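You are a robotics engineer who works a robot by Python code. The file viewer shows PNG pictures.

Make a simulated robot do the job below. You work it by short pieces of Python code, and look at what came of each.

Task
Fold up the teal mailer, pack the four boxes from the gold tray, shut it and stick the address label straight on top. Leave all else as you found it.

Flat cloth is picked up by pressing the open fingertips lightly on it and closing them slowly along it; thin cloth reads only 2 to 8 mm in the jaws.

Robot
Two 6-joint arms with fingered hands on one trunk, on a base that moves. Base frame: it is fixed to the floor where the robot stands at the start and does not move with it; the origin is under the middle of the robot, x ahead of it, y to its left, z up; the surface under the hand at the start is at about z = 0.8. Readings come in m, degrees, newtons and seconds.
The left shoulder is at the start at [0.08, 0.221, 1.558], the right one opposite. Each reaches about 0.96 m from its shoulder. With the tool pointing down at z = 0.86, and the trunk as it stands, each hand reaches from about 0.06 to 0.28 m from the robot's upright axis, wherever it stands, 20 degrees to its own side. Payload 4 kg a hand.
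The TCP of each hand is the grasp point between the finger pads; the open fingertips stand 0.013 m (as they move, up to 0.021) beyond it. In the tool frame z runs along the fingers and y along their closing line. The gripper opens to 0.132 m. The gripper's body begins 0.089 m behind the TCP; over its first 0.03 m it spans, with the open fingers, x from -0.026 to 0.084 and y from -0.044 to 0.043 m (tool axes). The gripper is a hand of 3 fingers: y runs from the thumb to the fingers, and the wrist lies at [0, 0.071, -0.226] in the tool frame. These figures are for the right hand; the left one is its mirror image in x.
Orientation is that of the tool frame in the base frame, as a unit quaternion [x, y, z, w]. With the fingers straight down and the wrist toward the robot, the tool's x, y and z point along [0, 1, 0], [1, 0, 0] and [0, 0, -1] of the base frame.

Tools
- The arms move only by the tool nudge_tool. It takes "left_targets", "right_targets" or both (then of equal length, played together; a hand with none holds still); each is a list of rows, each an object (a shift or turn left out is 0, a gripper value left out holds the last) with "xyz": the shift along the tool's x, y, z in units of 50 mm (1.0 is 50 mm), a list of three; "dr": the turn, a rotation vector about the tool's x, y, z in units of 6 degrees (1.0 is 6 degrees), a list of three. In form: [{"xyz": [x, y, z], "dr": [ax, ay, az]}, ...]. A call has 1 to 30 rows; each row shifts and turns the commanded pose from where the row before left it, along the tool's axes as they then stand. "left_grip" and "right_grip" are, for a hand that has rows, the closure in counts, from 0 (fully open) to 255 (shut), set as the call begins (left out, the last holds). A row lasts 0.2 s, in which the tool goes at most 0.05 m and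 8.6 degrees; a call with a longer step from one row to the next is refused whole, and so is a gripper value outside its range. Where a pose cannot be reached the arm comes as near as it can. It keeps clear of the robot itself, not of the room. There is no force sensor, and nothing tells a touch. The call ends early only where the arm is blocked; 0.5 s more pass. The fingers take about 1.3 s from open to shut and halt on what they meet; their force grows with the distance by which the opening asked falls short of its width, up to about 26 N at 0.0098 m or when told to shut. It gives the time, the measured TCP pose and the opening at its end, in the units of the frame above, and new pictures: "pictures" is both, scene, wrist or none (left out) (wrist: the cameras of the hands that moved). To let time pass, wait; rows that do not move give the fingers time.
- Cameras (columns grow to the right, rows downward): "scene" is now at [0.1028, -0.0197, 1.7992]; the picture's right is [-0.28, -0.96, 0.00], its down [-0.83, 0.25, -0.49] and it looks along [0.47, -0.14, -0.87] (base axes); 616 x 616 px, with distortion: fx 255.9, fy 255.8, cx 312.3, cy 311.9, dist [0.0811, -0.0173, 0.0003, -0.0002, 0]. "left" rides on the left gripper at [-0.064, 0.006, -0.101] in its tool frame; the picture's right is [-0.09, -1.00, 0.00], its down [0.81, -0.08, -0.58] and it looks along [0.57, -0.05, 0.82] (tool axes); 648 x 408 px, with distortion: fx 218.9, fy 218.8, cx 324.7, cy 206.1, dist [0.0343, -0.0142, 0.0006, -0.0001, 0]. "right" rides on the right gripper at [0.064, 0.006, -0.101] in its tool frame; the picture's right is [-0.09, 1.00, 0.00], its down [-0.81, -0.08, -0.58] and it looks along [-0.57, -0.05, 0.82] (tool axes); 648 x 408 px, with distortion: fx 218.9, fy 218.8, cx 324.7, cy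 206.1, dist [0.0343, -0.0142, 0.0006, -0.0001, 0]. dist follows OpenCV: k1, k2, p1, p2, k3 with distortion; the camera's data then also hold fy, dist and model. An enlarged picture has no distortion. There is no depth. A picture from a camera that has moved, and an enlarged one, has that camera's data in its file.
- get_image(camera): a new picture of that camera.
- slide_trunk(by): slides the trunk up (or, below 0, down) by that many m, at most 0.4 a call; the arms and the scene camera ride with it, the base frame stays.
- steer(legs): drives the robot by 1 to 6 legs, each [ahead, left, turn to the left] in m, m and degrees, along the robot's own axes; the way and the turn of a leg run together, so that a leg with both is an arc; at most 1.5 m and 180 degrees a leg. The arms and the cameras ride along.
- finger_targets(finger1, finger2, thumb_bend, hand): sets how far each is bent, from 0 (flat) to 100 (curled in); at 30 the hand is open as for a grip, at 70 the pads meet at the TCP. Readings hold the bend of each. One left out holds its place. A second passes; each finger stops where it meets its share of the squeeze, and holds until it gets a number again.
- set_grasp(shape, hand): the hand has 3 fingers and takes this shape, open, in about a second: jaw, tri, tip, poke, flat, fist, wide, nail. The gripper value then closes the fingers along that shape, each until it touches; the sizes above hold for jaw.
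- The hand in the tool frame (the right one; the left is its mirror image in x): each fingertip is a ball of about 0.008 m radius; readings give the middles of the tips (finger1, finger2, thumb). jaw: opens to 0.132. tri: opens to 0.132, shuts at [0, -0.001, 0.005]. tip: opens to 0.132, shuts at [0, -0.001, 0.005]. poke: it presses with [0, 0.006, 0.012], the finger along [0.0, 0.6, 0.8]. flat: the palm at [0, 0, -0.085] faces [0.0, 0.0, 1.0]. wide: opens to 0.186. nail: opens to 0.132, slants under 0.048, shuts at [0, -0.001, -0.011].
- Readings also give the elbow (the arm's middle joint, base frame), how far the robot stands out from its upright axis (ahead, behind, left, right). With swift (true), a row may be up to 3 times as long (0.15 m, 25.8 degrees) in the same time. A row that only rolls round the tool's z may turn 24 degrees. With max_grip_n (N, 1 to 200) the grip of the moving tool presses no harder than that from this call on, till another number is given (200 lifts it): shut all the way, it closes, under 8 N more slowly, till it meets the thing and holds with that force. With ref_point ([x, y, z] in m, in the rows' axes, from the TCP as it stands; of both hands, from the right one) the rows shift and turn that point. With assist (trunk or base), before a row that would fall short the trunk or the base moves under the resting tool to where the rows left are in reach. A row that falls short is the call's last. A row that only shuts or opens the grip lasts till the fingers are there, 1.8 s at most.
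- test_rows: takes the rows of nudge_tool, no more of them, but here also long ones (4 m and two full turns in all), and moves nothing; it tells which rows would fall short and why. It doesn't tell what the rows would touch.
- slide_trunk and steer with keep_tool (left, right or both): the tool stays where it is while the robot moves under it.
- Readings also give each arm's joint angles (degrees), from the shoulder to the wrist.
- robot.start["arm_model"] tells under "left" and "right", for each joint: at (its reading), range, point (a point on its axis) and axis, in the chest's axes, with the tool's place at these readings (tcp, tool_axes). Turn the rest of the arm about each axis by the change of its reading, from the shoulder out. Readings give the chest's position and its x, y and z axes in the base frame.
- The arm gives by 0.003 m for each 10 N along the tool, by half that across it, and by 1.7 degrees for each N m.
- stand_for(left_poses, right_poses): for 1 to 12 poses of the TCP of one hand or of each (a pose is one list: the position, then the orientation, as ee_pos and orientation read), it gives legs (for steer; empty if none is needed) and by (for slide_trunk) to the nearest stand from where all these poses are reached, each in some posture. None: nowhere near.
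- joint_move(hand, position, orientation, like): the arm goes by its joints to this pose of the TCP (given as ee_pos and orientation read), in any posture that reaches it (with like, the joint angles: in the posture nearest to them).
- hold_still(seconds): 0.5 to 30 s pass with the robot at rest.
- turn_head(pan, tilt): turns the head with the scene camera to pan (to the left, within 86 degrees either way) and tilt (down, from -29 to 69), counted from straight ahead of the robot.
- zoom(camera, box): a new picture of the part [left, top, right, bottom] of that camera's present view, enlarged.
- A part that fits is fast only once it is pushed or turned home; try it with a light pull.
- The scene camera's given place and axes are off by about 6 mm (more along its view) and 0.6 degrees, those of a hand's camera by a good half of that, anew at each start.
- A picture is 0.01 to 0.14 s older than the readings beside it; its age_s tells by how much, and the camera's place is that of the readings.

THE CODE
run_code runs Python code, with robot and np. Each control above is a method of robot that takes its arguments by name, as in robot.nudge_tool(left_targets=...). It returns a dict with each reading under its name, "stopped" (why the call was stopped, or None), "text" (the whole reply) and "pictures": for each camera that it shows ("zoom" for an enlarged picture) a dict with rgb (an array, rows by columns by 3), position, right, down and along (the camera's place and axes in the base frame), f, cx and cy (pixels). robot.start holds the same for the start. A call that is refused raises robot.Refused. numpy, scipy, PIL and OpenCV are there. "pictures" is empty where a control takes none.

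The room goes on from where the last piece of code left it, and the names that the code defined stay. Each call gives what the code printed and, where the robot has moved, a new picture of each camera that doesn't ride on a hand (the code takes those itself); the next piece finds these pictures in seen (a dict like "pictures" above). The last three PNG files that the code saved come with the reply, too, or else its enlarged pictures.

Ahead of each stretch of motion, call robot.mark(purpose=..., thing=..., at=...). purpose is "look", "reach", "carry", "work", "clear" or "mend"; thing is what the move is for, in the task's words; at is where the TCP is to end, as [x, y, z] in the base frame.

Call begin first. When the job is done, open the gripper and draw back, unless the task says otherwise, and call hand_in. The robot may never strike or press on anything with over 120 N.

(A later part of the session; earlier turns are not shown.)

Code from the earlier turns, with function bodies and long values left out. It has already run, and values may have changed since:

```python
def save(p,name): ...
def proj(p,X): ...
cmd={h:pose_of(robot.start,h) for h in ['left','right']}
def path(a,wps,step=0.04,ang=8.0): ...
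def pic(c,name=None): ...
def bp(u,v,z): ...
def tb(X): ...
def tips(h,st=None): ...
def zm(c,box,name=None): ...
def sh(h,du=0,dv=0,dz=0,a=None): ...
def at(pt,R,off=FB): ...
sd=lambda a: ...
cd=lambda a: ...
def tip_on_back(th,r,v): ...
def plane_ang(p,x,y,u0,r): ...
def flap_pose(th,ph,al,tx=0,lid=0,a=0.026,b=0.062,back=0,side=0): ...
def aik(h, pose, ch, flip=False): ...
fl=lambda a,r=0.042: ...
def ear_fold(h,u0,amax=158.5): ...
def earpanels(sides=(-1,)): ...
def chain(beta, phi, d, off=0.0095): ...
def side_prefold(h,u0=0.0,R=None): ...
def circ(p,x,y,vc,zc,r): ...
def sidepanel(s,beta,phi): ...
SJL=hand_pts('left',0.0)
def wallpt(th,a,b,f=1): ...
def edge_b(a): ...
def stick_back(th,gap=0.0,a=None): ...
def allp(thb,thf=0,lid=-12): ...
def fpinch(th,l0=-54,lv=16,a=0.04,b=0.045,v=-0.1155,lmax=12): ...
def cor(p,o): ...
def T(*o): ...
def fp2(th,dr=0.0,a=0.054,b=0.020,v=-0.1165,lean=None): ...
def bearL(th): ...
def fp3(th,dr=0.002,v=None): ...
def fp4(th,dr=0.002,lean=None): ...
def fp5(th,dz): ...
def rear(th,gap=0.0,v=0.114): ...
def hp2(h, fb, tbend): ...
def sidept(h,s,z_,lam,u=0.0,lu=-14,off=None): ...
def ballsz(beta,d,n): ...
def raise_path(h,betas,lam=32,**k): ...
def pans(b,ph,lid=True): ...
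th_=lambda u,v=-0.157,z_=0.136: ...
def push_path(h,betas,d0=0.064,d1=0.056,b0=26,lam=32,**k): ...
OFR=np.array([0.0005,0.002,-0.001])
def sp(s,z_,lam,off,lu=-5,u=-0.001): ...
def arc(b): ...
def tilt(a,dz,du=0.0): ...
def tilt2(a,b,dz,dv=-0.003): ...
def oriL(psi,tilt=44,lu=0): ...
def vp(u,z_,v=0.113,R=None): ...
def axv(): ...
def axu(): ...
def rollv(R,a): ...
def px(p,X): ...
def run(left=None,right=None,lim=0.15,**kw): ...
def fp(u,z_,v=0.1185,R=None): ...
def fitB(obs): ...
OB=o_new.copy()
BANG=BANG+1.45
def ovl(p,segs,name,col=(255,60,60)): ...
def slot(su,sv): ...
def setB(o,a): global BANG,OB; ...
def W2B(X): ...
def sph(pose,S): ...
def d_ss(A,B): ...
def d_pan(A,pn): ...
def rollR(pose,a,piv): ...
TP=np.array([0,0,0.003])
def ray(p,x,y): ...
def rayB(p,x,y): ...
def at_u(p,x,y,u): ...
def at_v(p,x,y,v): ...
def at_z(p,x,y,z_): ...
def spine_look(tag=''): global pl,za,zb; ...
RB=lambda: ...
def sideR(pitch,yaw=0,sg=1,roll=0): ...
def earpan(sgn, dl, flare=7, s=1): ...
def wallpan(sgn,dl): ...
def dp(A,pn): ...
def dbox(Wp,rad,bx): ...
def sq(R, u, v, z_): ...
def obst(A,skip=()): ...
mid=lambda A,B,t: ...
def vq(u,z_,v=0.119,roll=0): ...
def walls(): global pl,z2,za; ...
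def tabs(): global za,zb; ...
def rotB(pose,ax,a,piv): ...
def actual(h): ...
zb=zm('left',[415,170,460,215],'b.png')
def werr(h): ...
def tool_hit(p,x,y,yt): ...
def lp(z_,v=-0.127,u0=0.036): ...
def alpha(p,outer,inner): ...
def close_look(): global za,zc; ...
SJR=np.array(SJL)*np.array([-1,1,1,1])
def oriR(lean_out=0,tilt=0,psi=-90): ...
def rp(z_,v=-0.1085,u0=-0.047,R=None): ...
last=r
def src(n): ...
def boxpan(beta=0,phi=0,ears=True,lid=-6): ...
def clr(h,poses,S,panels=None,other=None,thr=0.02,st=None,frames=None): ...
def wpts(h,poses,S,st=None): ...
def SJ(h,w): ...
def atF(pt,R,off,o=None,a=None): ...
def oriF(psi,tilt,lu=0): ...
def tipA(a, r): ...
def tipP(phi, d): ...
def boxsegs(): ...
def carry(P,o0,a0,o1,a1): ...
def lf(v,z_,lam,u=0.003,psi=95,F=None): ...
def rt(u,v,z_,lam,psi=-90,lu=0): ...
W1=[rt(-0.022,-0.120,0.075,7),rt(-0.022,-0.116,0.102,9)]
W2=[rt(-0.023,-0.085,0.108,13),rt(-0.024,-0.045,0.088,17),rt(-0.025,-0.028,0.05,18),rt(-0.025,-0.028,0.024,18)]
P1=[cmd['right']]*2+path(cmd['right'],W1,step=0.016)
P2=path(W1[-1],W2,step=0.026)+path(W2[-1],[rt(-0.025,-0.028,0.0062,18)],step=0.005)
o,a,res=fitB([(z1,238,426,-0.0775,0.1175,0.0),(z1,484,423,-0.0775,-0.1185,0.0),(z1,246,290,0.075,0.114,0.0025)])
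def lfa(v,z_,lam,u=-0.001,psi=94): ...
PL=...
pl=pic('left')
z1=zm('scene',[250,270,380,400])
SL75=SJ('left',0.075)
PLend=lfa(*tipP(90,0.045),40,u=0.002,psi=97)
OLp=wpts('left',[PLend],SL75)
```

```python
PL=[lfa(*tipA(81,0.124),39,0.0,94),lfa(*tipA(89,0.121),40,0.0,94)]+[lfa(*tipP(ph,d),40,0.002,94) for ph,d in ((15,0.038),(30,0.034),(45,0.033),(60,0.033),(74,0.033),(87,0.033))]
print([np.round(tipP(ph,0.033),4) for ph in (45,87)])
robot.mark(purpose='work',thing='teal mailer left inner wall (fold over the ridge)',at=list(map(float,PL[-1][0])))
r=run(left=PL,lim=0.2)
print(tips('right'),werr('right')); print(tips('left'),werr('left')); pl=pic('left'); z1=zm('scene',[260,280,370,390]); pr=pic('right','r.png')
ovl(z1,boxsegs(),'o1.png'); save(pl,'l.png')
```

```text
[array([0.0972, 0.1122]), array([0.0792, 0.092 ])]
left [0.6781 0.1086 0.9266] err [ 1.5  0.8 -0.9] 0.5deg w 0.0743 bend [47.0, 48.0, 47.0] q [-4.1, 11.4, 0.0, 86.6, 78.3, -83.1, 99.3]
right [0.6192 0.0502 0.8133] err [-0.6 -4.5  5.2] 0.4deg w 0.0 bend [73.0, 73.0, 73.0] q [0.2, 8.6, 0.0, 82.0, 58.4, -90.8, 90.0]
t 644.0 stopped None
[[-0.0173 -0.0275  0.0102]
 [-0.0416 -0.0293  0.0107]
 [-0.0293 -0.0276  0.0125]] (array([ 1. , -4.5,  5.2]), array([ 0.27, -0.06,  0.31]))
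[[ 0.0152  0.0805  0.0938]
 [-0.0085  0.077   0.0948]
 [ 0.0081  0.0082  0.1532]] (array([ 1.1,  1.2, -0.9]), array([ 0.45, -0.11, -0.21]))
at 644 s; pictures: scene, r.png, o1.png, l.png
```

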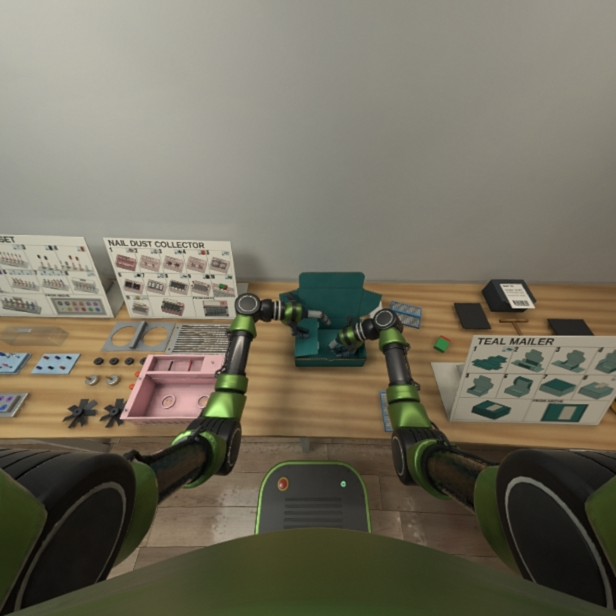

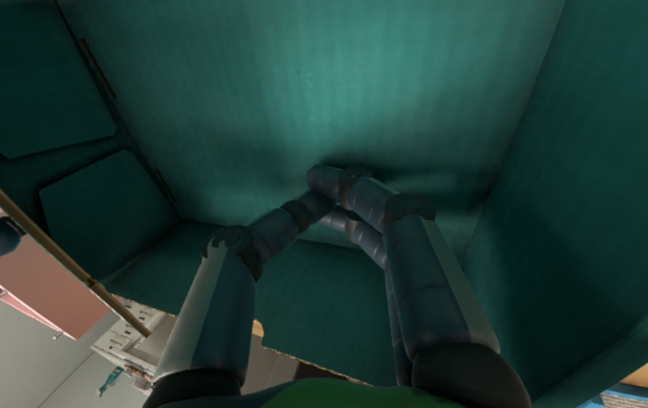

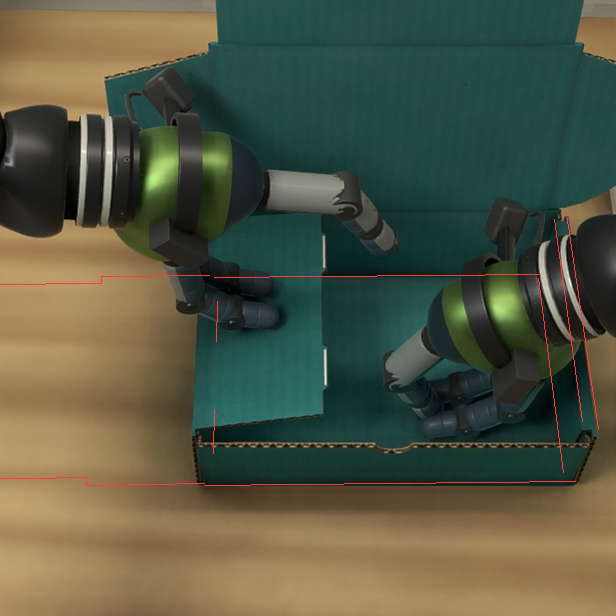

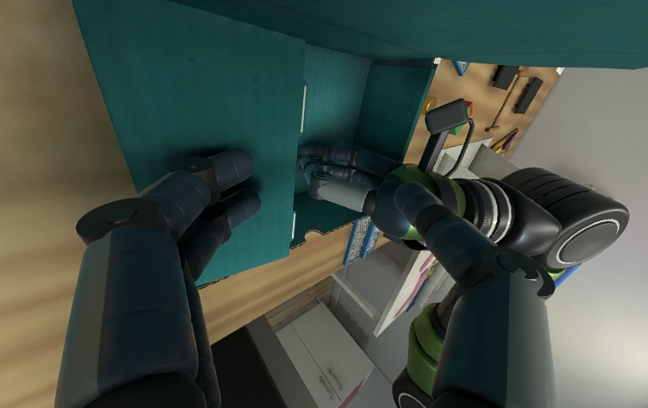

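```python
print(T((z1,324,413),(pl,290,255)), T((z1,321,213),(pl,305,40)))
print(T((z1,324,413),(pr,150,336)))
print(at_u(z1,193,429,-0.0765), at_u(z1,207,428,-0.0715))
```

```text
(array([-0.0699,  0.042 ,  0.09  ]), 0.0015) (array([0.0706, 0.0412, 0.0901]), 0.0011)
(array([-0.0716,  0.0428,  0.091 ]), 0.0007)
[-0.0765  0.12    0.083 ] [-0.0715  0.1124  0.0736]
at 644 s; pictures: none, as the robot has not moved
```

```python
W=[rt(-0.029,-0.024,0.035,19),rt(-0.034,-0.002,0.092,30,-97),rt(-0.039,0.024,0.112,38,-104),rt(-0.040,0.052,0.110,40,-105),rt(-0.040,0.0575,0.098,40,-105),rt(-0.040,0.0575,0.083,40,-105)]
P=path(cmd['right'],W[:3],step=0.025)+path(W[2],W[3:],step=0.012)
clr('right',P,SJR,boxpan(90,82),other=wpts('left',[actual('left')],SL75))
robot.mark(purpose='work',thing='teal mailer left inner wall (fold down inside)',at=list(map(float,P[-1][0])))
r=run(right=P)
print(tips('right'),werr('right')); print(tips('left'),werr('left')); pl=pic('left'); z1=zm('scene',[260,280,370,390]); pr=pic('right','r.png')
ovl(z1,boxsegs(),'o1.png'); save(pl,'l.png')
```

```text
right n 14 worst 0.0000 min [ -4.  -0.  82.  59. -92.  91.] max [  1.   9.  99.  78. -72. 102.] end [ -4.  -0.  93.  78. -72.  97.]
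  clear: {'bench': (0.0072, 0, 0), 'other': (0.0154, 13, 19), 'fw': (0.0085, 13, 14), 'floor': (0.0047, 0, 0), 'inner+1': (-0.0093, 11, 1)} jstep [1. 2. 3. 4. 5. 3.]
left [0.6792 0.1103 0.9248] err [ 2.6  2.5 -2.7] 0.3deg w 0.0747 bend [47.0, 47.0, 47.0] q [-4.1, 11.3, 0.0, 86.5, 78.5, -83.0, 99.1]
right [0.6373 0.1324 0.884 ] err [-1.4 -2.1 -0.3] 0.6deg w 0.0 bend [73.0, 73.0, 73.0] q [-3.8, -0.9, 0.0, 94.5, 78.3, -73.2, 97.0]
t 648.0 stopped None
[[-0.0291  0.0538  0.0813]
 [-0.053   0.0583  0.0805]
 [-0.041   0.0559  0.0834]] (array([-0.5, -2.4, -0.3]), array([-0.03,  0.36,  0.44]))
[[ 0.0155  0.0824  0.0919]
 [-0.0083  0.0805  0.0917]
 [ 0.0087  0.0103  0.1515]] (array([ 1.5,  3.2, -2.7]), array([ 0.33, -0.05,  0.01]))
at 648 s; pictures: scene, r.png, o1.png, l.png
```

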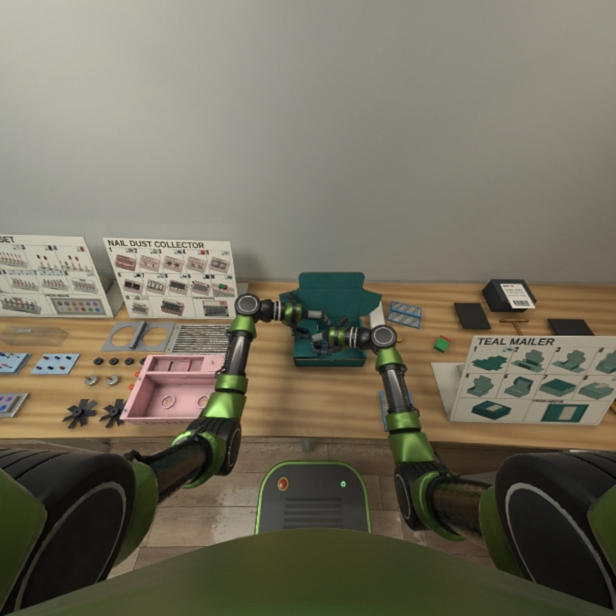

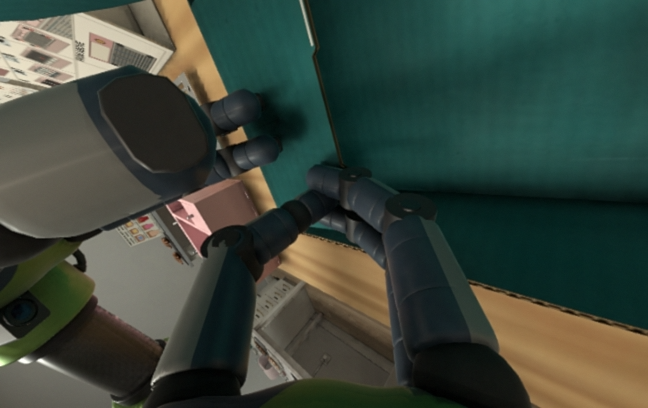

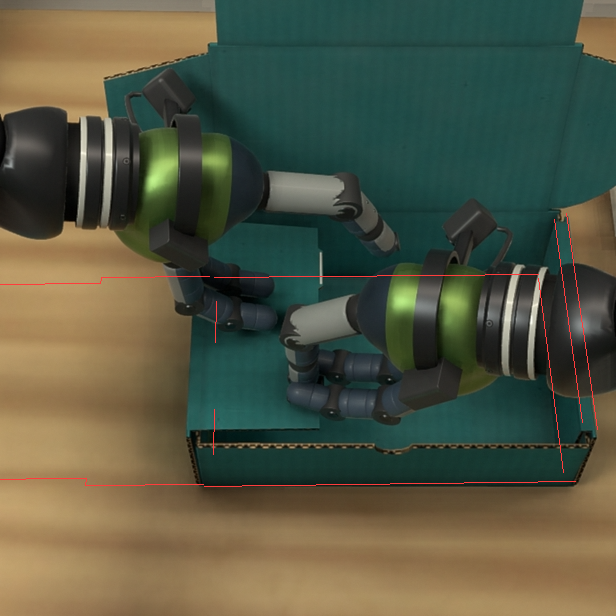

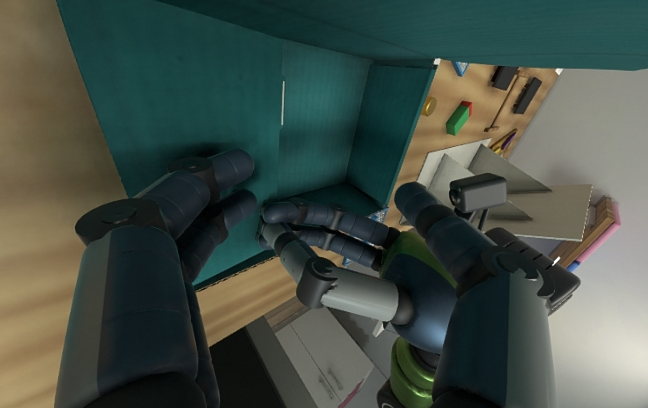

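```python
OL2=np.array([-0.0012,-0.0022,0.0024])
def lt(u,v,z_,lam,psi=90,lu=0): return at((u+OL2[0],v+OL2[1],z_+OL2[2]),oriL(psi,lam,lu),TP)
W=[lt(0.004,0.085,0.125,33,92),lt(0.002,0.120,0.112,20),lt(0.0,0.130,0.096,13)]
P=path(cmd['left'],W,step=0.02,ang=6)
SLc=[SJ('left',max(0,0.075-0.02*(i+1))) for i in range(30)]
clr('left',P,SLc,boxpan(88,95),other=wpts('right',[actual('right')],SJR))
robot.mark(purpose='reach',thing='teal mailer left wall top (hold it upright)',at=list(map(float,lt(0,0.122,0.083,13)[0])))
r=run(left=P,left_grip=255,max_grip_n=200)
print(tips('right'),werr('right')); print(tips('left'),werr('left'),last['left_fingertips']); pl=pic('left'); z1=zm('scene',[260,280,370,390])
ovl(z1,boxsegs(),'o1.png'); save(pl,'l.png')
q=np.ravel(proj(pl,bp(0.0765,0.118,0.077))); za=zm('left',[q[0]-45,q[1]-35,q[0]+45,q[1]+35],'a.png')
```

```text
left n 7 worst 0.0000 min [ -4.  12.  87.  53. -96. 101.] max [ -1.  14.  92.  76. -86. 105.] end [ -4.  14.  92.  53. -96. 105.]
  clear: {'outer+1': (0.0158, 6, 18), 'inner+1': (0.0106, 6, 18)} jstep [1. 1. 1. 4. 3. 1.]
left [0.7016 0.1883 0.8997] err [ 1.1  1.3 -1.6] 0.2deg w 0.0229 bend [63.0, 63.0, 64.0] q [-3.5, 13.3, 0.0, 92.1, 53.2, -96.1, 104.6]
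right [0.6374 0.1327 0.8839] err [-1.3 -1.8 -0.4] 0.6deg w 0.0 bend [73.0, 73.0, 73.0] q [-3.8, -1.0, 0.0, 94.5, 78.3, -73.1, 97.0]
t 649.9 stopped None
[[-0.0292  0.0541  0.0812]
 [-0.053   0.0586  0.0804]
 [-0.041   0.0562  0.0833]] (array([-0.5, -2.1, -0.4]), array([-0.03,  0.36,  0.44]))
[[ 0.011   0.148   0.0904]
 [-0.0125  0.149   0.0898]
 [-0.0009  0.1094  0.1009]] (array([ 0.6,  1.6, -1.6]), array([ 0.03,  0.09, -0.16])) [[-0.0116, 0.0195, 0.005], [0.0119, 0.0206, 0.0054], [0.0003, -0.0205, 0.0035]]
at 650 s; pictures: scene, o1.png, l.png, a.png
```

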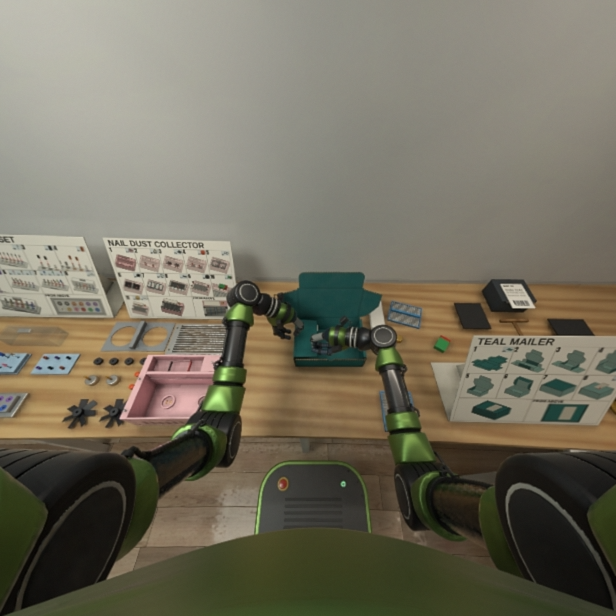

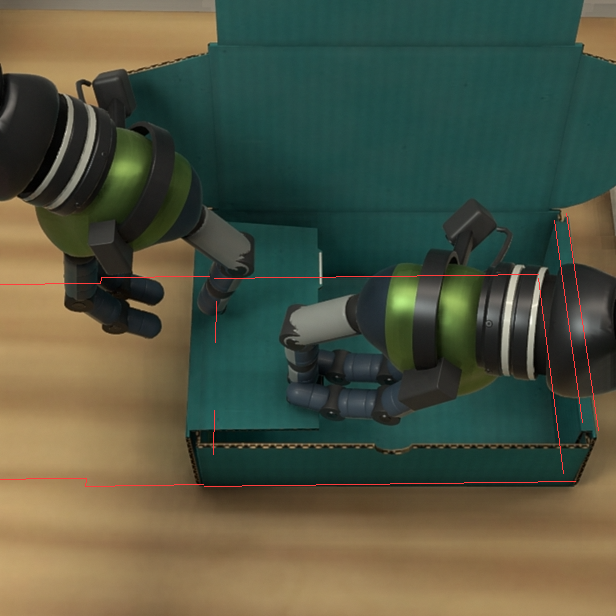

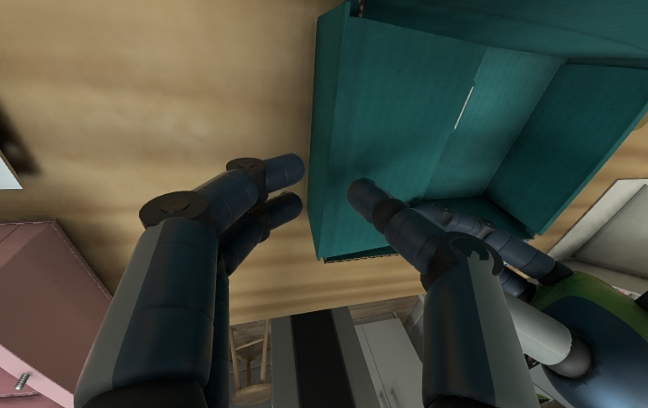

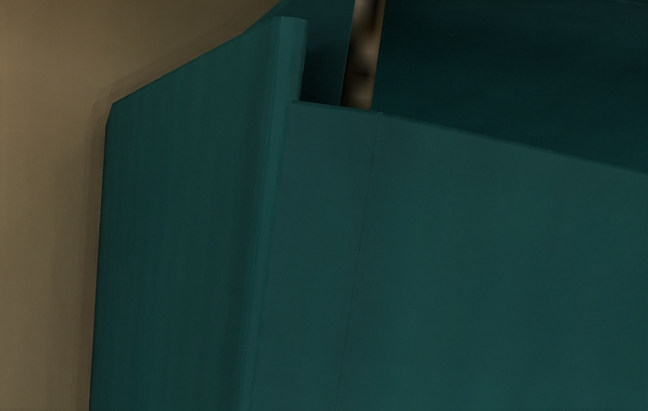

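```python
pl=pic('left','l.png')
print(T((z1,188,431),(pl,318,261)))
print(at_z(pl,349,3,0.077),at_z(pl,318,261,0.077), at_z(pl,318,17,0.001))
```

```text
(array([-0.0748,  0.1234,  0.0777]), 0.0004)
[0.0784 0.1207 0.077 ] [-0.0757  0.1236  0.077 ] [0.0793 0.1178 0.001 ]
at 650 s; pictures: l.png
```

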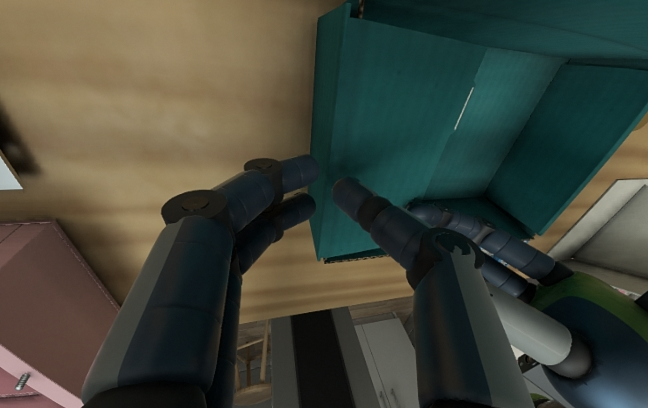

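```python
def inw(phi,d,r_=0.0093): return 0.1105-d*sd(phi)+r_*cd(phi), 0.0755+d*cd(phi)+r_*sd(phi)
def rt2(u,v,z_,lam,psi): return rt(u,v+0.002,z_,lam,psi)
PL=[lt(0,0.1295,0.092,13),lt(0,0.1285,0.088,13),lt(0,0.127,0.0845,13),lt(0,0.1245,0.0825,13),lt(0,0.122,0.0812,13)]
PR=[cmd['right']]*4+[rt2(u,*inw(ph,d),lam,psi) for u,ph,d,lam,psi in ((-0.040,99,0.056,40,-104),(-0.039,108,0.055,40,-102),(-0.038,118,0.054,40,-100),(-0.036,128,0.053,40,-97),(-0.035,138,0.052,41,-95),(-0.034,148,0.052,41,-94))]
st_=[(90,p) for p in (94,94,94,94,99,108,118,128,138,148)]
clr('right',PR,SJR,lambda i:boxpan(*st_[i]),other=wpts('left',PL,SJL))
robot.mark(purpose='work',thing='teal mailer left inner wall (fold down inside)',at=list(map(float,PR[-1][0])))
r=run(left=PL,right=PR,left_grip=255)
print(tips('right'),werr('right')); print(tips('left'),werr('left'),last['left_fingertips']); pl=pic('left'); z1=zm('scene',[260,280,370,390]); pr=pic('right','r.png')
ovl(z1,boxsegs(),'o1.png'); save(pl,'l.png')
```

```text
right n 10 worst 0.0000 min [ -5.  -0.  75.  78. -80.  85.] max [ -4.   8.  93.  82. -72.  97.] end [ -5.   8.  75.  82. -80.  85.]
  clear: {'other': (0.0167, 9, 22), 'fw': (0.0053, 4, 14), 'floor': (0.0181, 9, 0), 'fe0': (0.0178, 9, 21), 'fe1': (0.0179, 9, 20), 'fe2': (0.0185, 9, 19), 'inner+1': (-0.0099, 4, 10)} jstep [1. 2. 4. 1. 2. 3.]
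left [0.7    0.1804 0.8881] err [2.3 0.9 1.6] 0.3deg w 0.0 bend [72.0, 72.0, 70.0] q [-4.5, 13.3, 0.0, 90.1, 52.8, -94.1, 103.5]
right [0.6487 0.1467 0.8383] err [-2.7 -3.8  0.7] 0.5deg w 0.0 bend [74.0, 73.0, 73.0] q [-4.8, 7.0, 0.0, 76.4, 82.3, -81.1, 84.7]
t 653.1 stopped None
[[-0.0234  0.0736  0.0357]
 [-0.0472  0.073   0.0354]
 [-0.0354  0.0734  0.0378]] (array([-1.2, -4.5,  0.7]), array([0.44, 0.18, 0.12]))
[[ 0.0134  0.1239  0.0843]
 [-0.0115  0.1246  0.0835]
 [ 0.001   0.1213  0.0862]] (array([1.9, 1.7, 1.6]), array([ 0.06, -0.15, -0.26])) [[-0.0127, 0.0026, 0.0033], [0.0122, 0.0033, 0.0039], [-0.0003, -0.0004, 0.002]]
at 653 s; pictures: scene, r.png, o1.png, l.png
```

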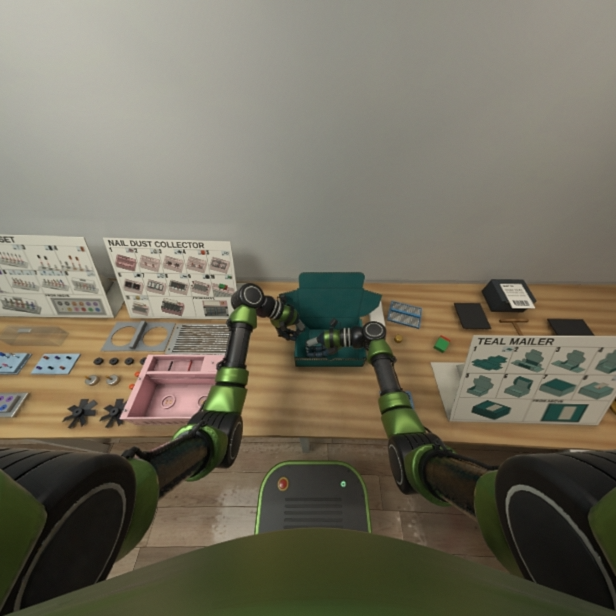

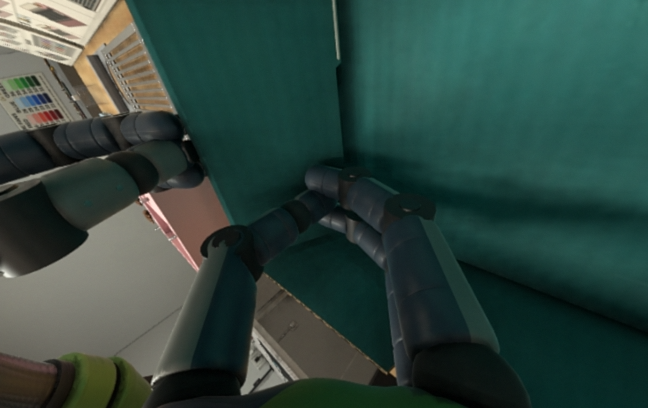

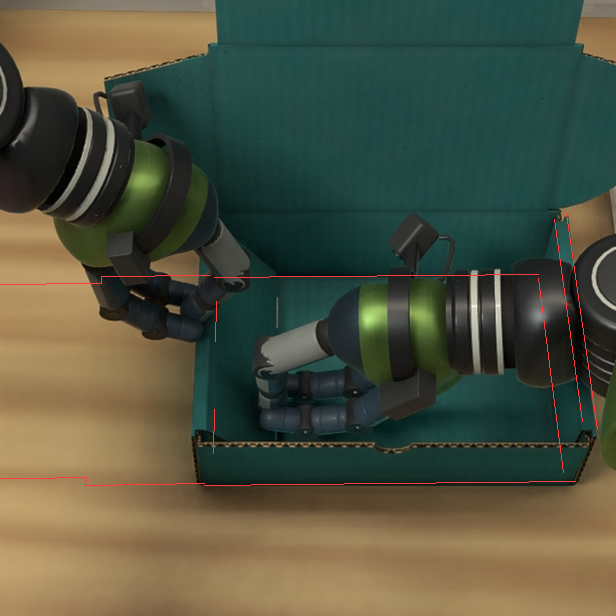

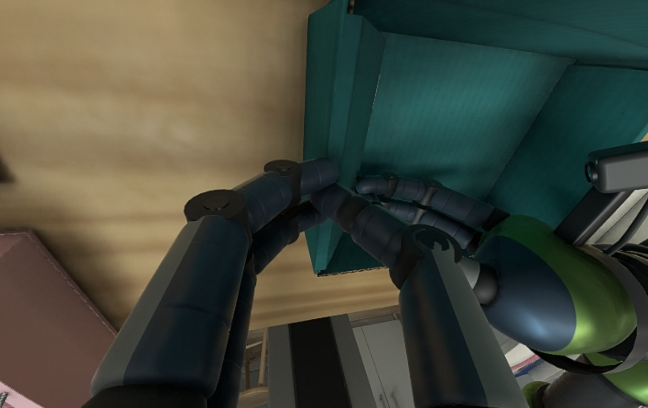

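```python
TH=np.array([0,-0.017,0.0045])
def rth(v,z_,lam=42,u=-0.033,psi=-92): return cor(at((u,v+0.0025,z_),oriL(psi,lam),TH),OFR)
PR=[rth(0.0845,0.0465,41,-0.034,-93),rth(0.0845,0.0425,41.5),rth(0.087,0.0385),rth(0.091,0.0365),rth(0.095,0.0362),rth(0.098,0.0362),rth(0.1005,0.0362),rth(0.1025,0.0362)]
clr('right',PR,SJ('right',0.018),{k:v for k,v in boxpan(90,180).items() if k[:2] not in('fe','be')},other=wpts('left',[actual('left')],SJL))
robot.mark(purpose='work',thing='teal mailer left inner wall (press out against the ears)',at=list(map(float,PR[-1][0])))
r=run(right=PR,right_grip=220)
def lookL():
    global pl,pr,z1,za,zb
    print('R',tips('right').round(4),werr('right'),last['right_fingertips']); print('L',tips('left').round(4),werr('left'),last['left_fingertips'])
    pl=pic('left'); pr=pic('right','r.png')
    q=np.ravel(proj(pl,bp(0.0765,0.113,0.072))); za=zm('left',[q[0]-40,q[1]-30,q[0]+40,q[1]+30],'a.png')
    q=np.ravel(proj(pr,bp(0.04,0.108,0.004))); zb=zm('right',[q[0]-50,q[1]-40,q[0]+50,q[1]+40],'b.png')
lookL()
```

```text
right n 8 worst 0.0000 min [ -7.   8.  70.  82. -83.  81.] max [ -5.  10.  75.  83. -81.  84.] end [ -7.  10.  70.  83. -81.  81.]
  clear: {'bench': (0.004, 4, 0), 'other': (0.015, 7, 22), 'fw': (0.0163, 0, 14), 'rwo': (0.0129, 5, 32), 'rwi': (0.0129, 7, 32), 'floor': (0.0015, 4, 0), 'outer+1': (0.0005, 7, 18), 'inner+1': (-0.0075, 7, 18)} jstep [1. 1. 2. 1. 1. 2.]
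left [0.701  0.1805 0.888 ] err [3.3 1.  1.5] 0.4deg w 0.0 bend [72.0, 71.0, 70.0] q [-4.4, 13.4, 0.0, 90.2, 52.6, -94.3, 103.5]
right [0.6538 0.1568 0.8288] err [-3.2 -6.9  1.6] 0.5deg w 0.0176 bend [64.0, 65.0, 65.0] q [-5.9, 9.0, 0.0, 71.8, 83.6, -81.8, 81.9]
t 655.4 stopped None
R [[-0.0226  0.0747  0.0134]
 [-0.0468  0.0746  0.0144]
 [-0.0335  0.0964  0.037 ]] (array([-0.6, -7.5,  1.6]), array([0.42, 0.16, 0.03])) [[0.0121, 0.0168, 0.0054], [-0.0121, 0.0169, 0.0041], [0.0004, -0.0148, 0.0024]]
L [[ 0.0134  0.1247  0.082 ]
 [-0.0105  0.1271  0.0827]
 [ 0.0019  0.1218  0.0861]] (array([2.8, 2.1, 1.5]), array([ 0.18, -0.14, -0.38])) [[-0.0118, 0.0035, 0.0054], [0.0121, 0.0055, 0.0042], [-0.0003, -0.0004, 0.002]]
at 655 s; pictures: scene, r.png, a.png, b.png
```

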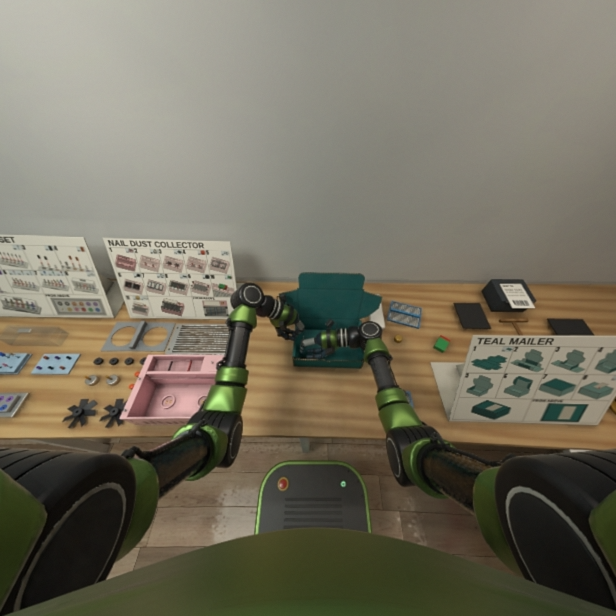

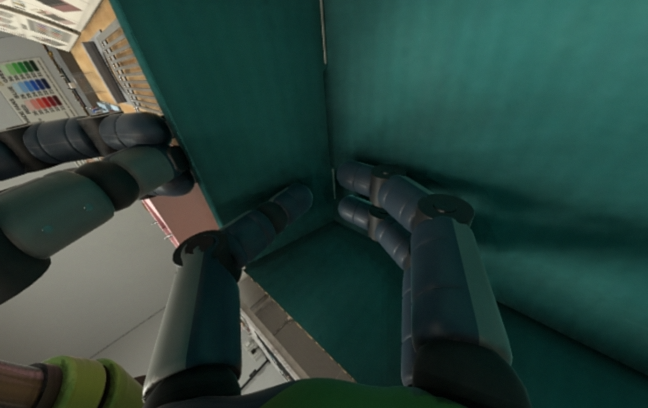

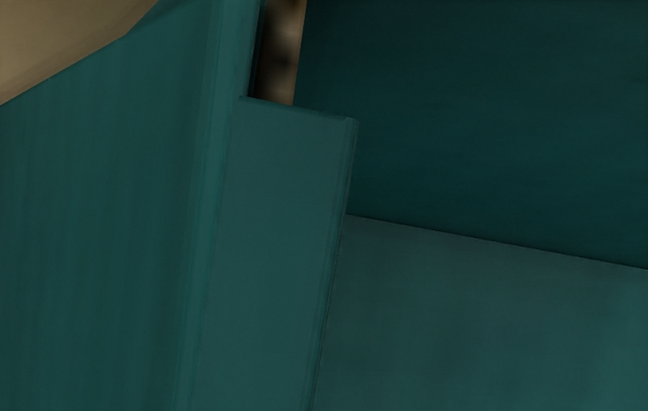

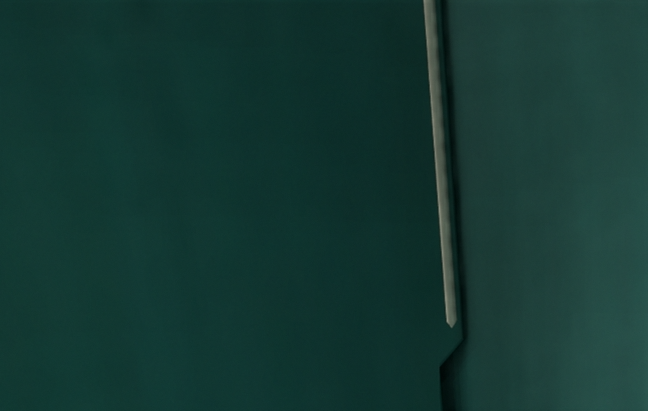

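```python
z1=zm('scene',[260,280,370,390]); ovl(z1,boxsegs(),'o1.png'); ovl(pl,boxsegs(),'o3.png')
print(at_z(zb,462,338,0.003),at_z(zb,440,5,0.003))
print(at_z(pr,325,65,0.003),at_z(pr,334,170,0.003),at_z(pr,335,198,0.003),at_z(pr,335,222,0.003),at_z(pr,505,303,0.003),at_z(pr,640,378,0.003))
```

```text
[0.0266 0.0929 0.003 ] [0.0509 0.0918 0.003 ]
[0.0272 0.0946 0.003 ] [-0.032   0.0958  0.003 ] [-0.055   0.0977  0.003 ] [-0.0789  0.1006  0.003 ] [-0.0805 -0.0096  0.003 ] [-0.087  -0.0566  0.003 ]
at 655 s; pictures: o1.png, o3.png
```

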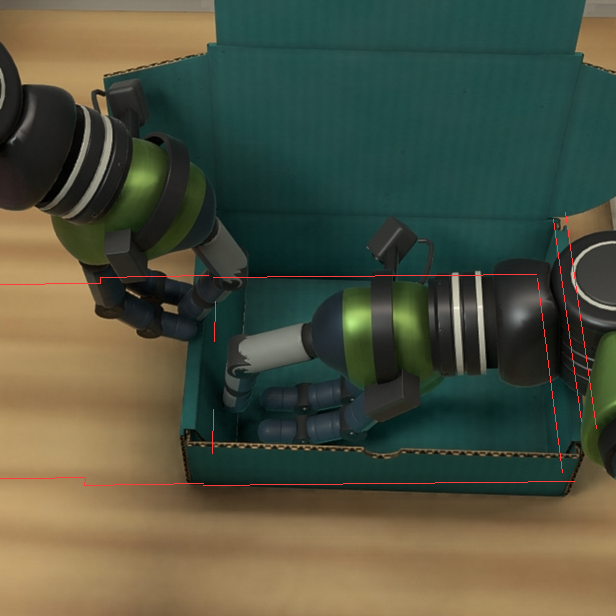

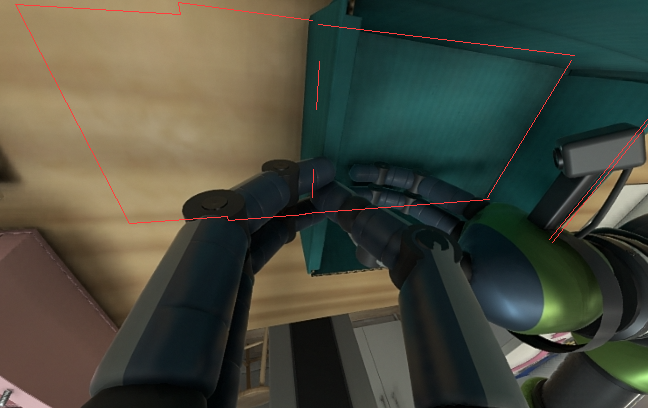

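```python
o,a,res=fitB([(z1,192,487,-0.0775,0.1175,0.0),(z1,563,496,-0.0775,-0.1185,0.0),(pl,309,14,0.0765,0.1187,0.001)]); print(tb(np.r_[o,0.8]),a-BANG,res)
setB(o,a)
print('R',tips('right').round(4)); print('L',tips('left').round(4))
print(tb(cmd['right'][0]+cmd['right'][1]@TH),tb(cmd['left'][0]+cmd['left'][1]@TP))
uL=tips('left')[2][0]
PR=[rth(0.0935,0.0365,42,-0.031,-91),rth(0.092,0.0365,42,-0.022,-94),rth(0.092,0.0365,42,-0.012,-97),rth(0.0925,0.0365,42,-0.004,-99)]
PR+=[rth(v_,z_,42,-0.003,-99) for v_,z_ in ((0.096,0.037),(0.099,0.0385),(0.102,0.040),(0.105,0.041),(0.1075,0.0415))]
clr('right',PR,SJ('right',0.018),{k:v for k,v in boxpan(90,180).items() if k[:2] not in('fe','be')},other=wpts('left',[actual('left')],SJL));
```

```text
[-0.0038  0.0047  0.    ] -2.5522681984772433 [[-1.8 -0.4]
 [ 0.4  1. ]
 [ 1.4 -0.6]]
R [[-0.0219  0.0691  0.0134]
 [-0.0461  0.0679  0.0144]
 [-0.0337  0.0902  0.037 ]]
L [[ 0.0119  0.1206  0.082 ]
 [-0.0121  0.1219  0.0827]
 [ 0.0005  0.1172  0.0861]]
[-0.0339  0.1009  0.0352] [-0.0025  0.1151  0.0836]
right n 9 worst 0.0000 min [ -9.   9.  71.  84. -79.  82.] max [ -7.   9.  72.  85. -69.  84.] end [ -9.   9.  72.  85. -69.  84.]
  clear: {'bench': (0.0043, 0, 0), 'other': (-0.0136, 7, 22), 'lid': (0.0195, 4, 33), 'rwo': (0.0132, 3, 32), 'rwi': (0.0137, 3, 32), 'floor': (0.0018, 0, 0), 'outer+1': (-0.0045, 8, 18), 'inner+1': (-0.0111, 8, 20)} jstep [0. 0. 1. 0. 3. 0.]
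at 655 s; pictures: none, as the robot has not moved
```

```python
L0=cmd['left']
PL=[sh('left',0,0.0005,-0.002,L0),sh('left',0,0.001,-0.0045,L0)]
PR=[cmd['right']]*2+[rth(v_,z_,42,u_,-91) for u_,v_,z_ in ((-0.033,0.099,0.0385),(-0.032,0.102,0.0405),(-0.031,0.105,0.042),(-0.031,0.108,0.0425))]
clr('right',PR[-1:],SJ('right',0.018),other=wpts('left',[actual('left')],SJL))
r=run(left=PL,right=PR)
lookL()
```

```text
right n 1 worst 0.0000 min [ -9.   9.  72.  84. -78.  83.] max [ -9.   9.  72.  84. -78.  83.] end [ -9.   9.  72.  84. -78.  83.]
  clear: {'bench': (0.0103, 0, 0), 'other': (0.0062, 0, 21)} jstep 
left [0.7032 0.1828 0.8887] err [5.2 2.4 6.7] 0.6deg w 0.0 bend [72.0, 71.0, 72.0] q [-4.1, 13.5, 0.0, 90.0, 52.6, -94.5, 103.2]
right [0.6578 0.1674 0.8318] err [-5.7 -6.1 -1.7] 0.5deg w 0.0177 bend [64.0, 65.0, 64.0] q [-7.5, 8.5, 0.0, 73.2, 83.5, -78.9, 83.4]
t 657.2 stopped None
R [[-0.0226  0.08    0.0164]
 [-0.0468  0.0794  0.0175]
 [-0.0351  0.1068  0.0418]] (array([-2.9, -7.9, -1.7]), array([0.09, 0.4 , 0.2 ])) [[0.0121, 0.0168, 0.0054], [-0.0121, 0.0169, 0.0041], [-0.0009, -0.0199, 0.0045]]
L [[ 0.0133  0.1241  0.084 ]
 [-0.0112  0.1251  0.0833]
 [ 0.0016  0.122   0.0875]] (array([3.8, 4.2, 6.7]), array([ 0.35, -0.33, -0.35])) [[-0.0121, 0.0037, 0.0041], [0.0123, 0.0057, 0.0042], [-0.0004, 0.0013, 0.0009]]
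at 657 s; pictures: scene, r.png, a.png, b.png
```

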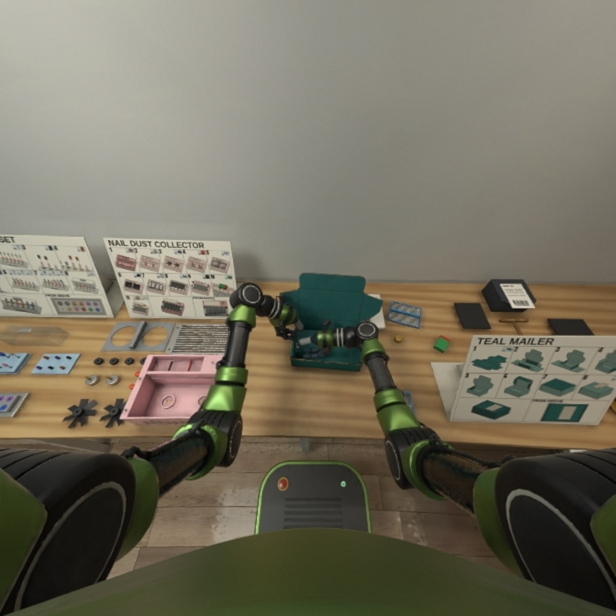

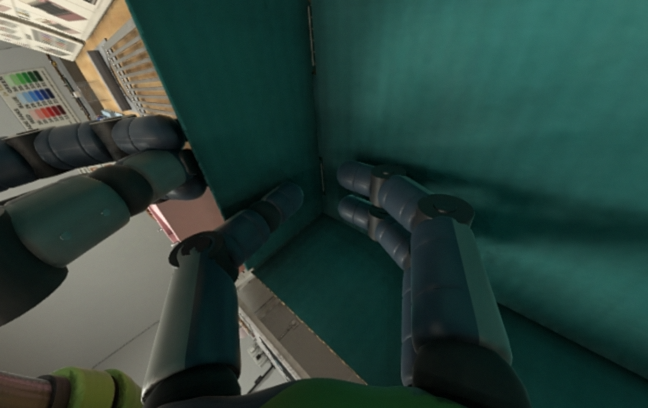

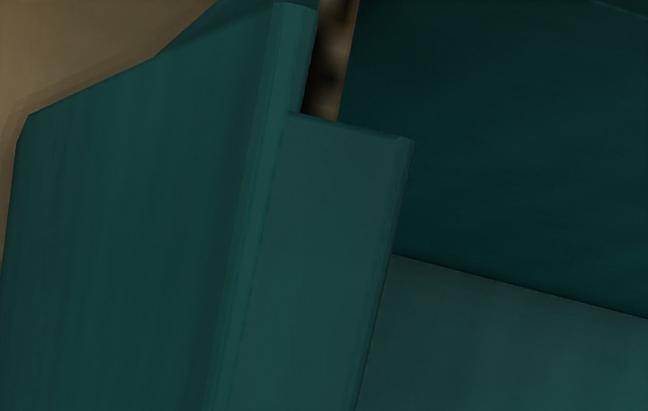

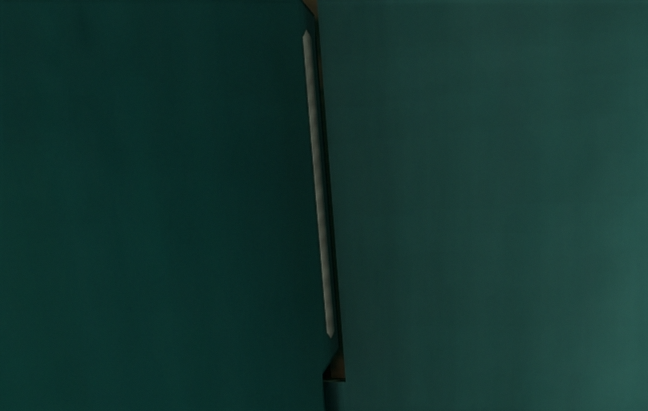

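```python
z1=zm('scene',[260,280,370,390]); ovl(z1,boxsegs(),'o1.png'); ovl(pl,boxsegs(),'o3.png')
for z_ in (0.077,0.079): print(at_z(za,413,140,z_),at_z(za,357,410,z_),at_z(za,290,113,z_),at_z(za,243,410,z_))
print(at_z(za,28,115,0.001))
print('slot',at_z(zb,345,380,0.0025),at_z(zb,317,3,0.0025))
q=np.ravel(proj(pr,bp(-0.04,0.112,0.004))); zc=zm('right',[q[0]-35,q[1]-28,q[0]+35,q[1]+28],'c.png')
```

```text
[0.0733 0.1092 0.077 ] [0.0609 0.1095 0.077 ] [0.0735 0.1164 0.077 ] [0.0601 0.1165 0.077 ]
[0.0731 0.11   0.079 ] [0.0609 0.1103 0.079 ] [0.0732 0.117  0.079 ] [0.0602 0.1172 0.079 ]
[0.0785 0.1165 0.001 ]
slot [0.0237 0.1102 0.0025] [0.0534 0.1084 0.0025]
at 657 s; pictures: o1.png, o3.png, c.png
```

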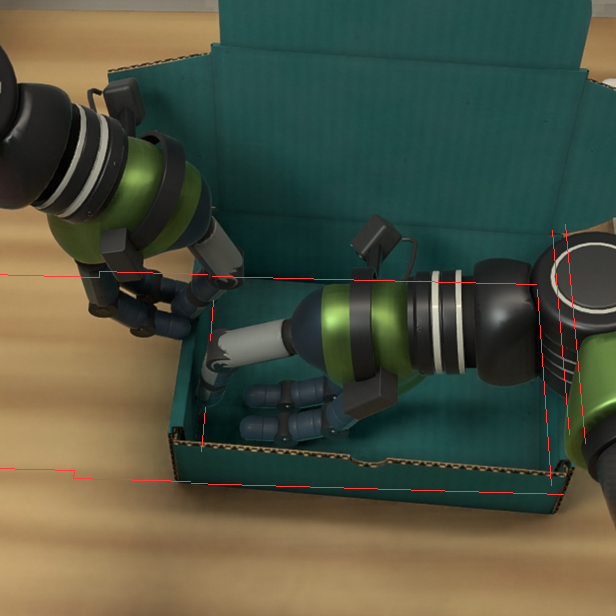

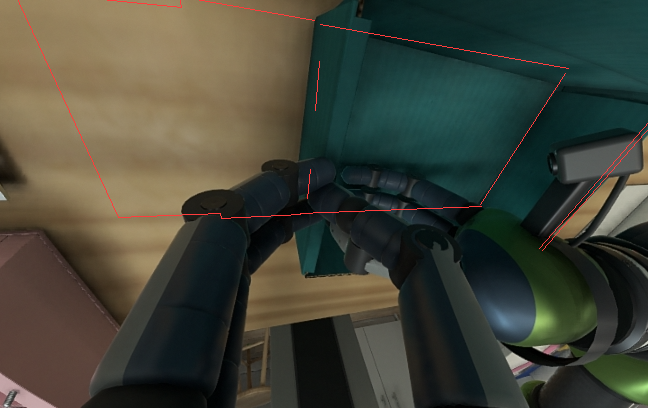

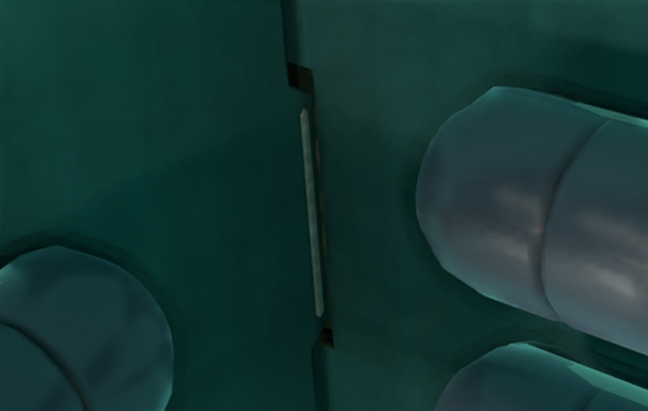

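```python
o,a,res=fitB([(z1,177,481,-0.0775,0.1175,0.0),(z1,554,513,-0.0775,-0.1185,0.0),(za,28,115,0.0765,0.1187,0.001)]); print(tb(np.r_[o,0.8]),a-BANG,res)
setB(o,a); print(BANG)
print('R',tips('right').round(4)); print('L',tips('left').round(4)); print(at_z(za,413,140,0.078),at_z(za,357,410,0.078))
c0=tb(cmd['left'][0]+cmd['left'][1]@TP); print(c0)
def lc(u,v,z_,lam,psi=90): return at((u,v,z_),oriL(psi,lam),TP)
W=[lc(c0[0],c0[1]-0.001,0.0835,12,94),lc(c0[0]+0.001,0.109,0.0855,11,92),lc(c0[0]+0.002,0.1045,0.0855,9,90),lc(c0[0]+0.002,0.1025,0.085,8,90)]
PL=path(cmd['left'],W,step=0.0045,ang=3)
clr('left',PL,SJL,other=wpts('right',[actual('right')],SJ('right',0.018)),panels={k:v for k,v in boxpan(90,180).items() if k in('lid','flapL')})
robot.mark(purpose='work',thing='teal mailer left wall top (press the tabs home)',at=list(map(float,PL[-1][0])))
r=run(left=PL)
lookL()
```

```text
[-0.0048  0.0034  0.    ] -3.4819627465705913 [[ 0.3  1.2]
 [ 0.3 -0.6]
 [-0.5 -0.6]]
-26.51919069271424
R [[-0.0224  0.0753  0.0164]
 [-0.0465  0.0733  0.0175]
 [-0.0365  0.1013  0.0418]]
L [[ 0.0108  0.1216  0.084 ]
 [-0.0137  0.1211  0.0833]
 [-0.0008  0.1188  0.0875]]
[0.0715 0.1107 0.078 ] [0.0592 0.1103 0.078 ]
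[-0.0045  0.1125  0.0791]
left n 6 worst 0.0000 min [ -8.  14.  88.  49. -98. 101.] max [ -5.  16.  89.  53. -94. 103.] end [ -8.  16.  88.  49. -97. 102.]
  clear: {'other': (0.0067, 5, 9)} jstep [1. 1. 1. 1. 1. 1.]
left [0.7008 0.1745 0.8895] err [5.5 4.2 1.5] 1.0deg w 0.0 bend [72.0, 70.0, 73.0] q [-7.6, 16.0, 0.0, 88.6, 47.7, -98.5, 101.9]
right [0.6591 0.1688 0.8331] err [-4.4 -4.7 -0.4] 0.5deg w 0.0176 bend [64.0, 65.0, 65.0] q [-7.6, 8.3, 0.0, 73.5, 83.7, -78.9, 83.4]
t 659.1 stopped None
R [[-0.0218  0.0773  0.0177]
 [-0.046   0.0752  0.0187]
 [-0.0347  0.1028  0.0426]] (array([-1.9, -6.2, -0.4]), array([0.35, 0.32, 0.26])) [[0.0121, 0.0168, 0.0054], [-0.0121, 0.0169, 0.0041], [0.0003, -0.0192, 0.0047]]
L [[ 0.013   0.1114  0.0853]
 [-0.0116  0.1175  0.083 ]
 [-0.0001  0.1136  0.0895]] (array([3. , 6.2, 1.5]), array([ 0.94, -0.05, -0.46])) [[-0.0125, 0.0028, 0.0039], [0.0122, 0.009, 0.0054], [0.0006, 0.0044, -0.0005]]
at 659 s; pictures: scene, r.png, a.png, b.png
```

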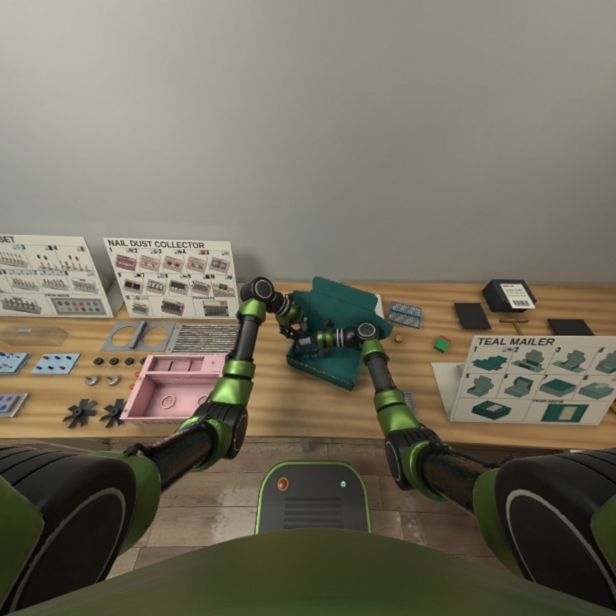

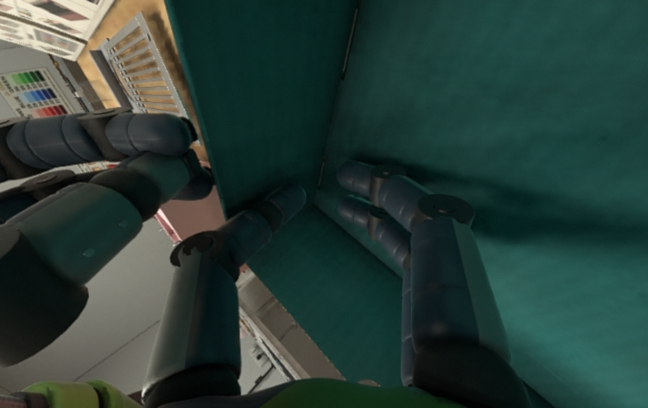

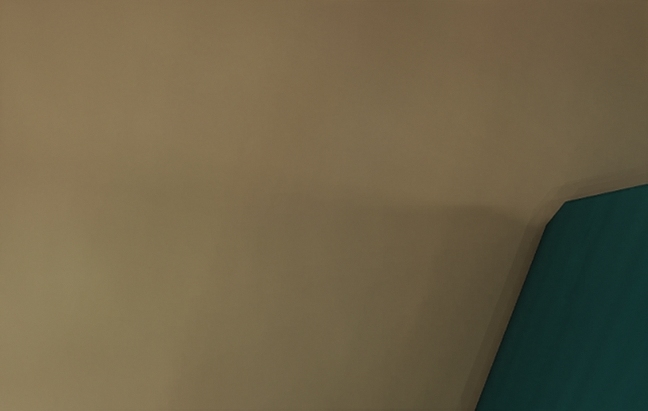

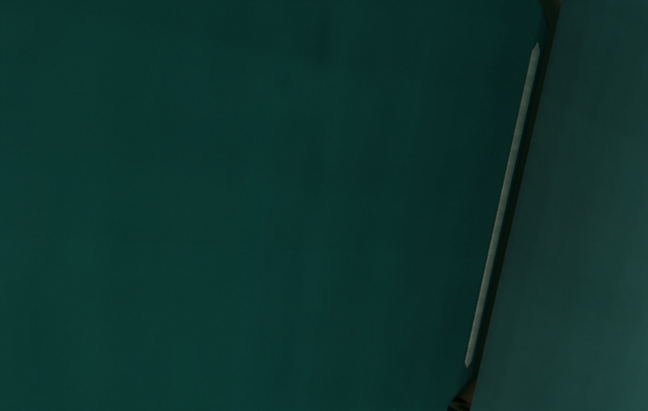

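```python
z1=zm('scene',[265,280,385,400],'z1.png'); save(pl,'l.png')
```

```text
at 659 s; pictures: z1.png, l.png
```

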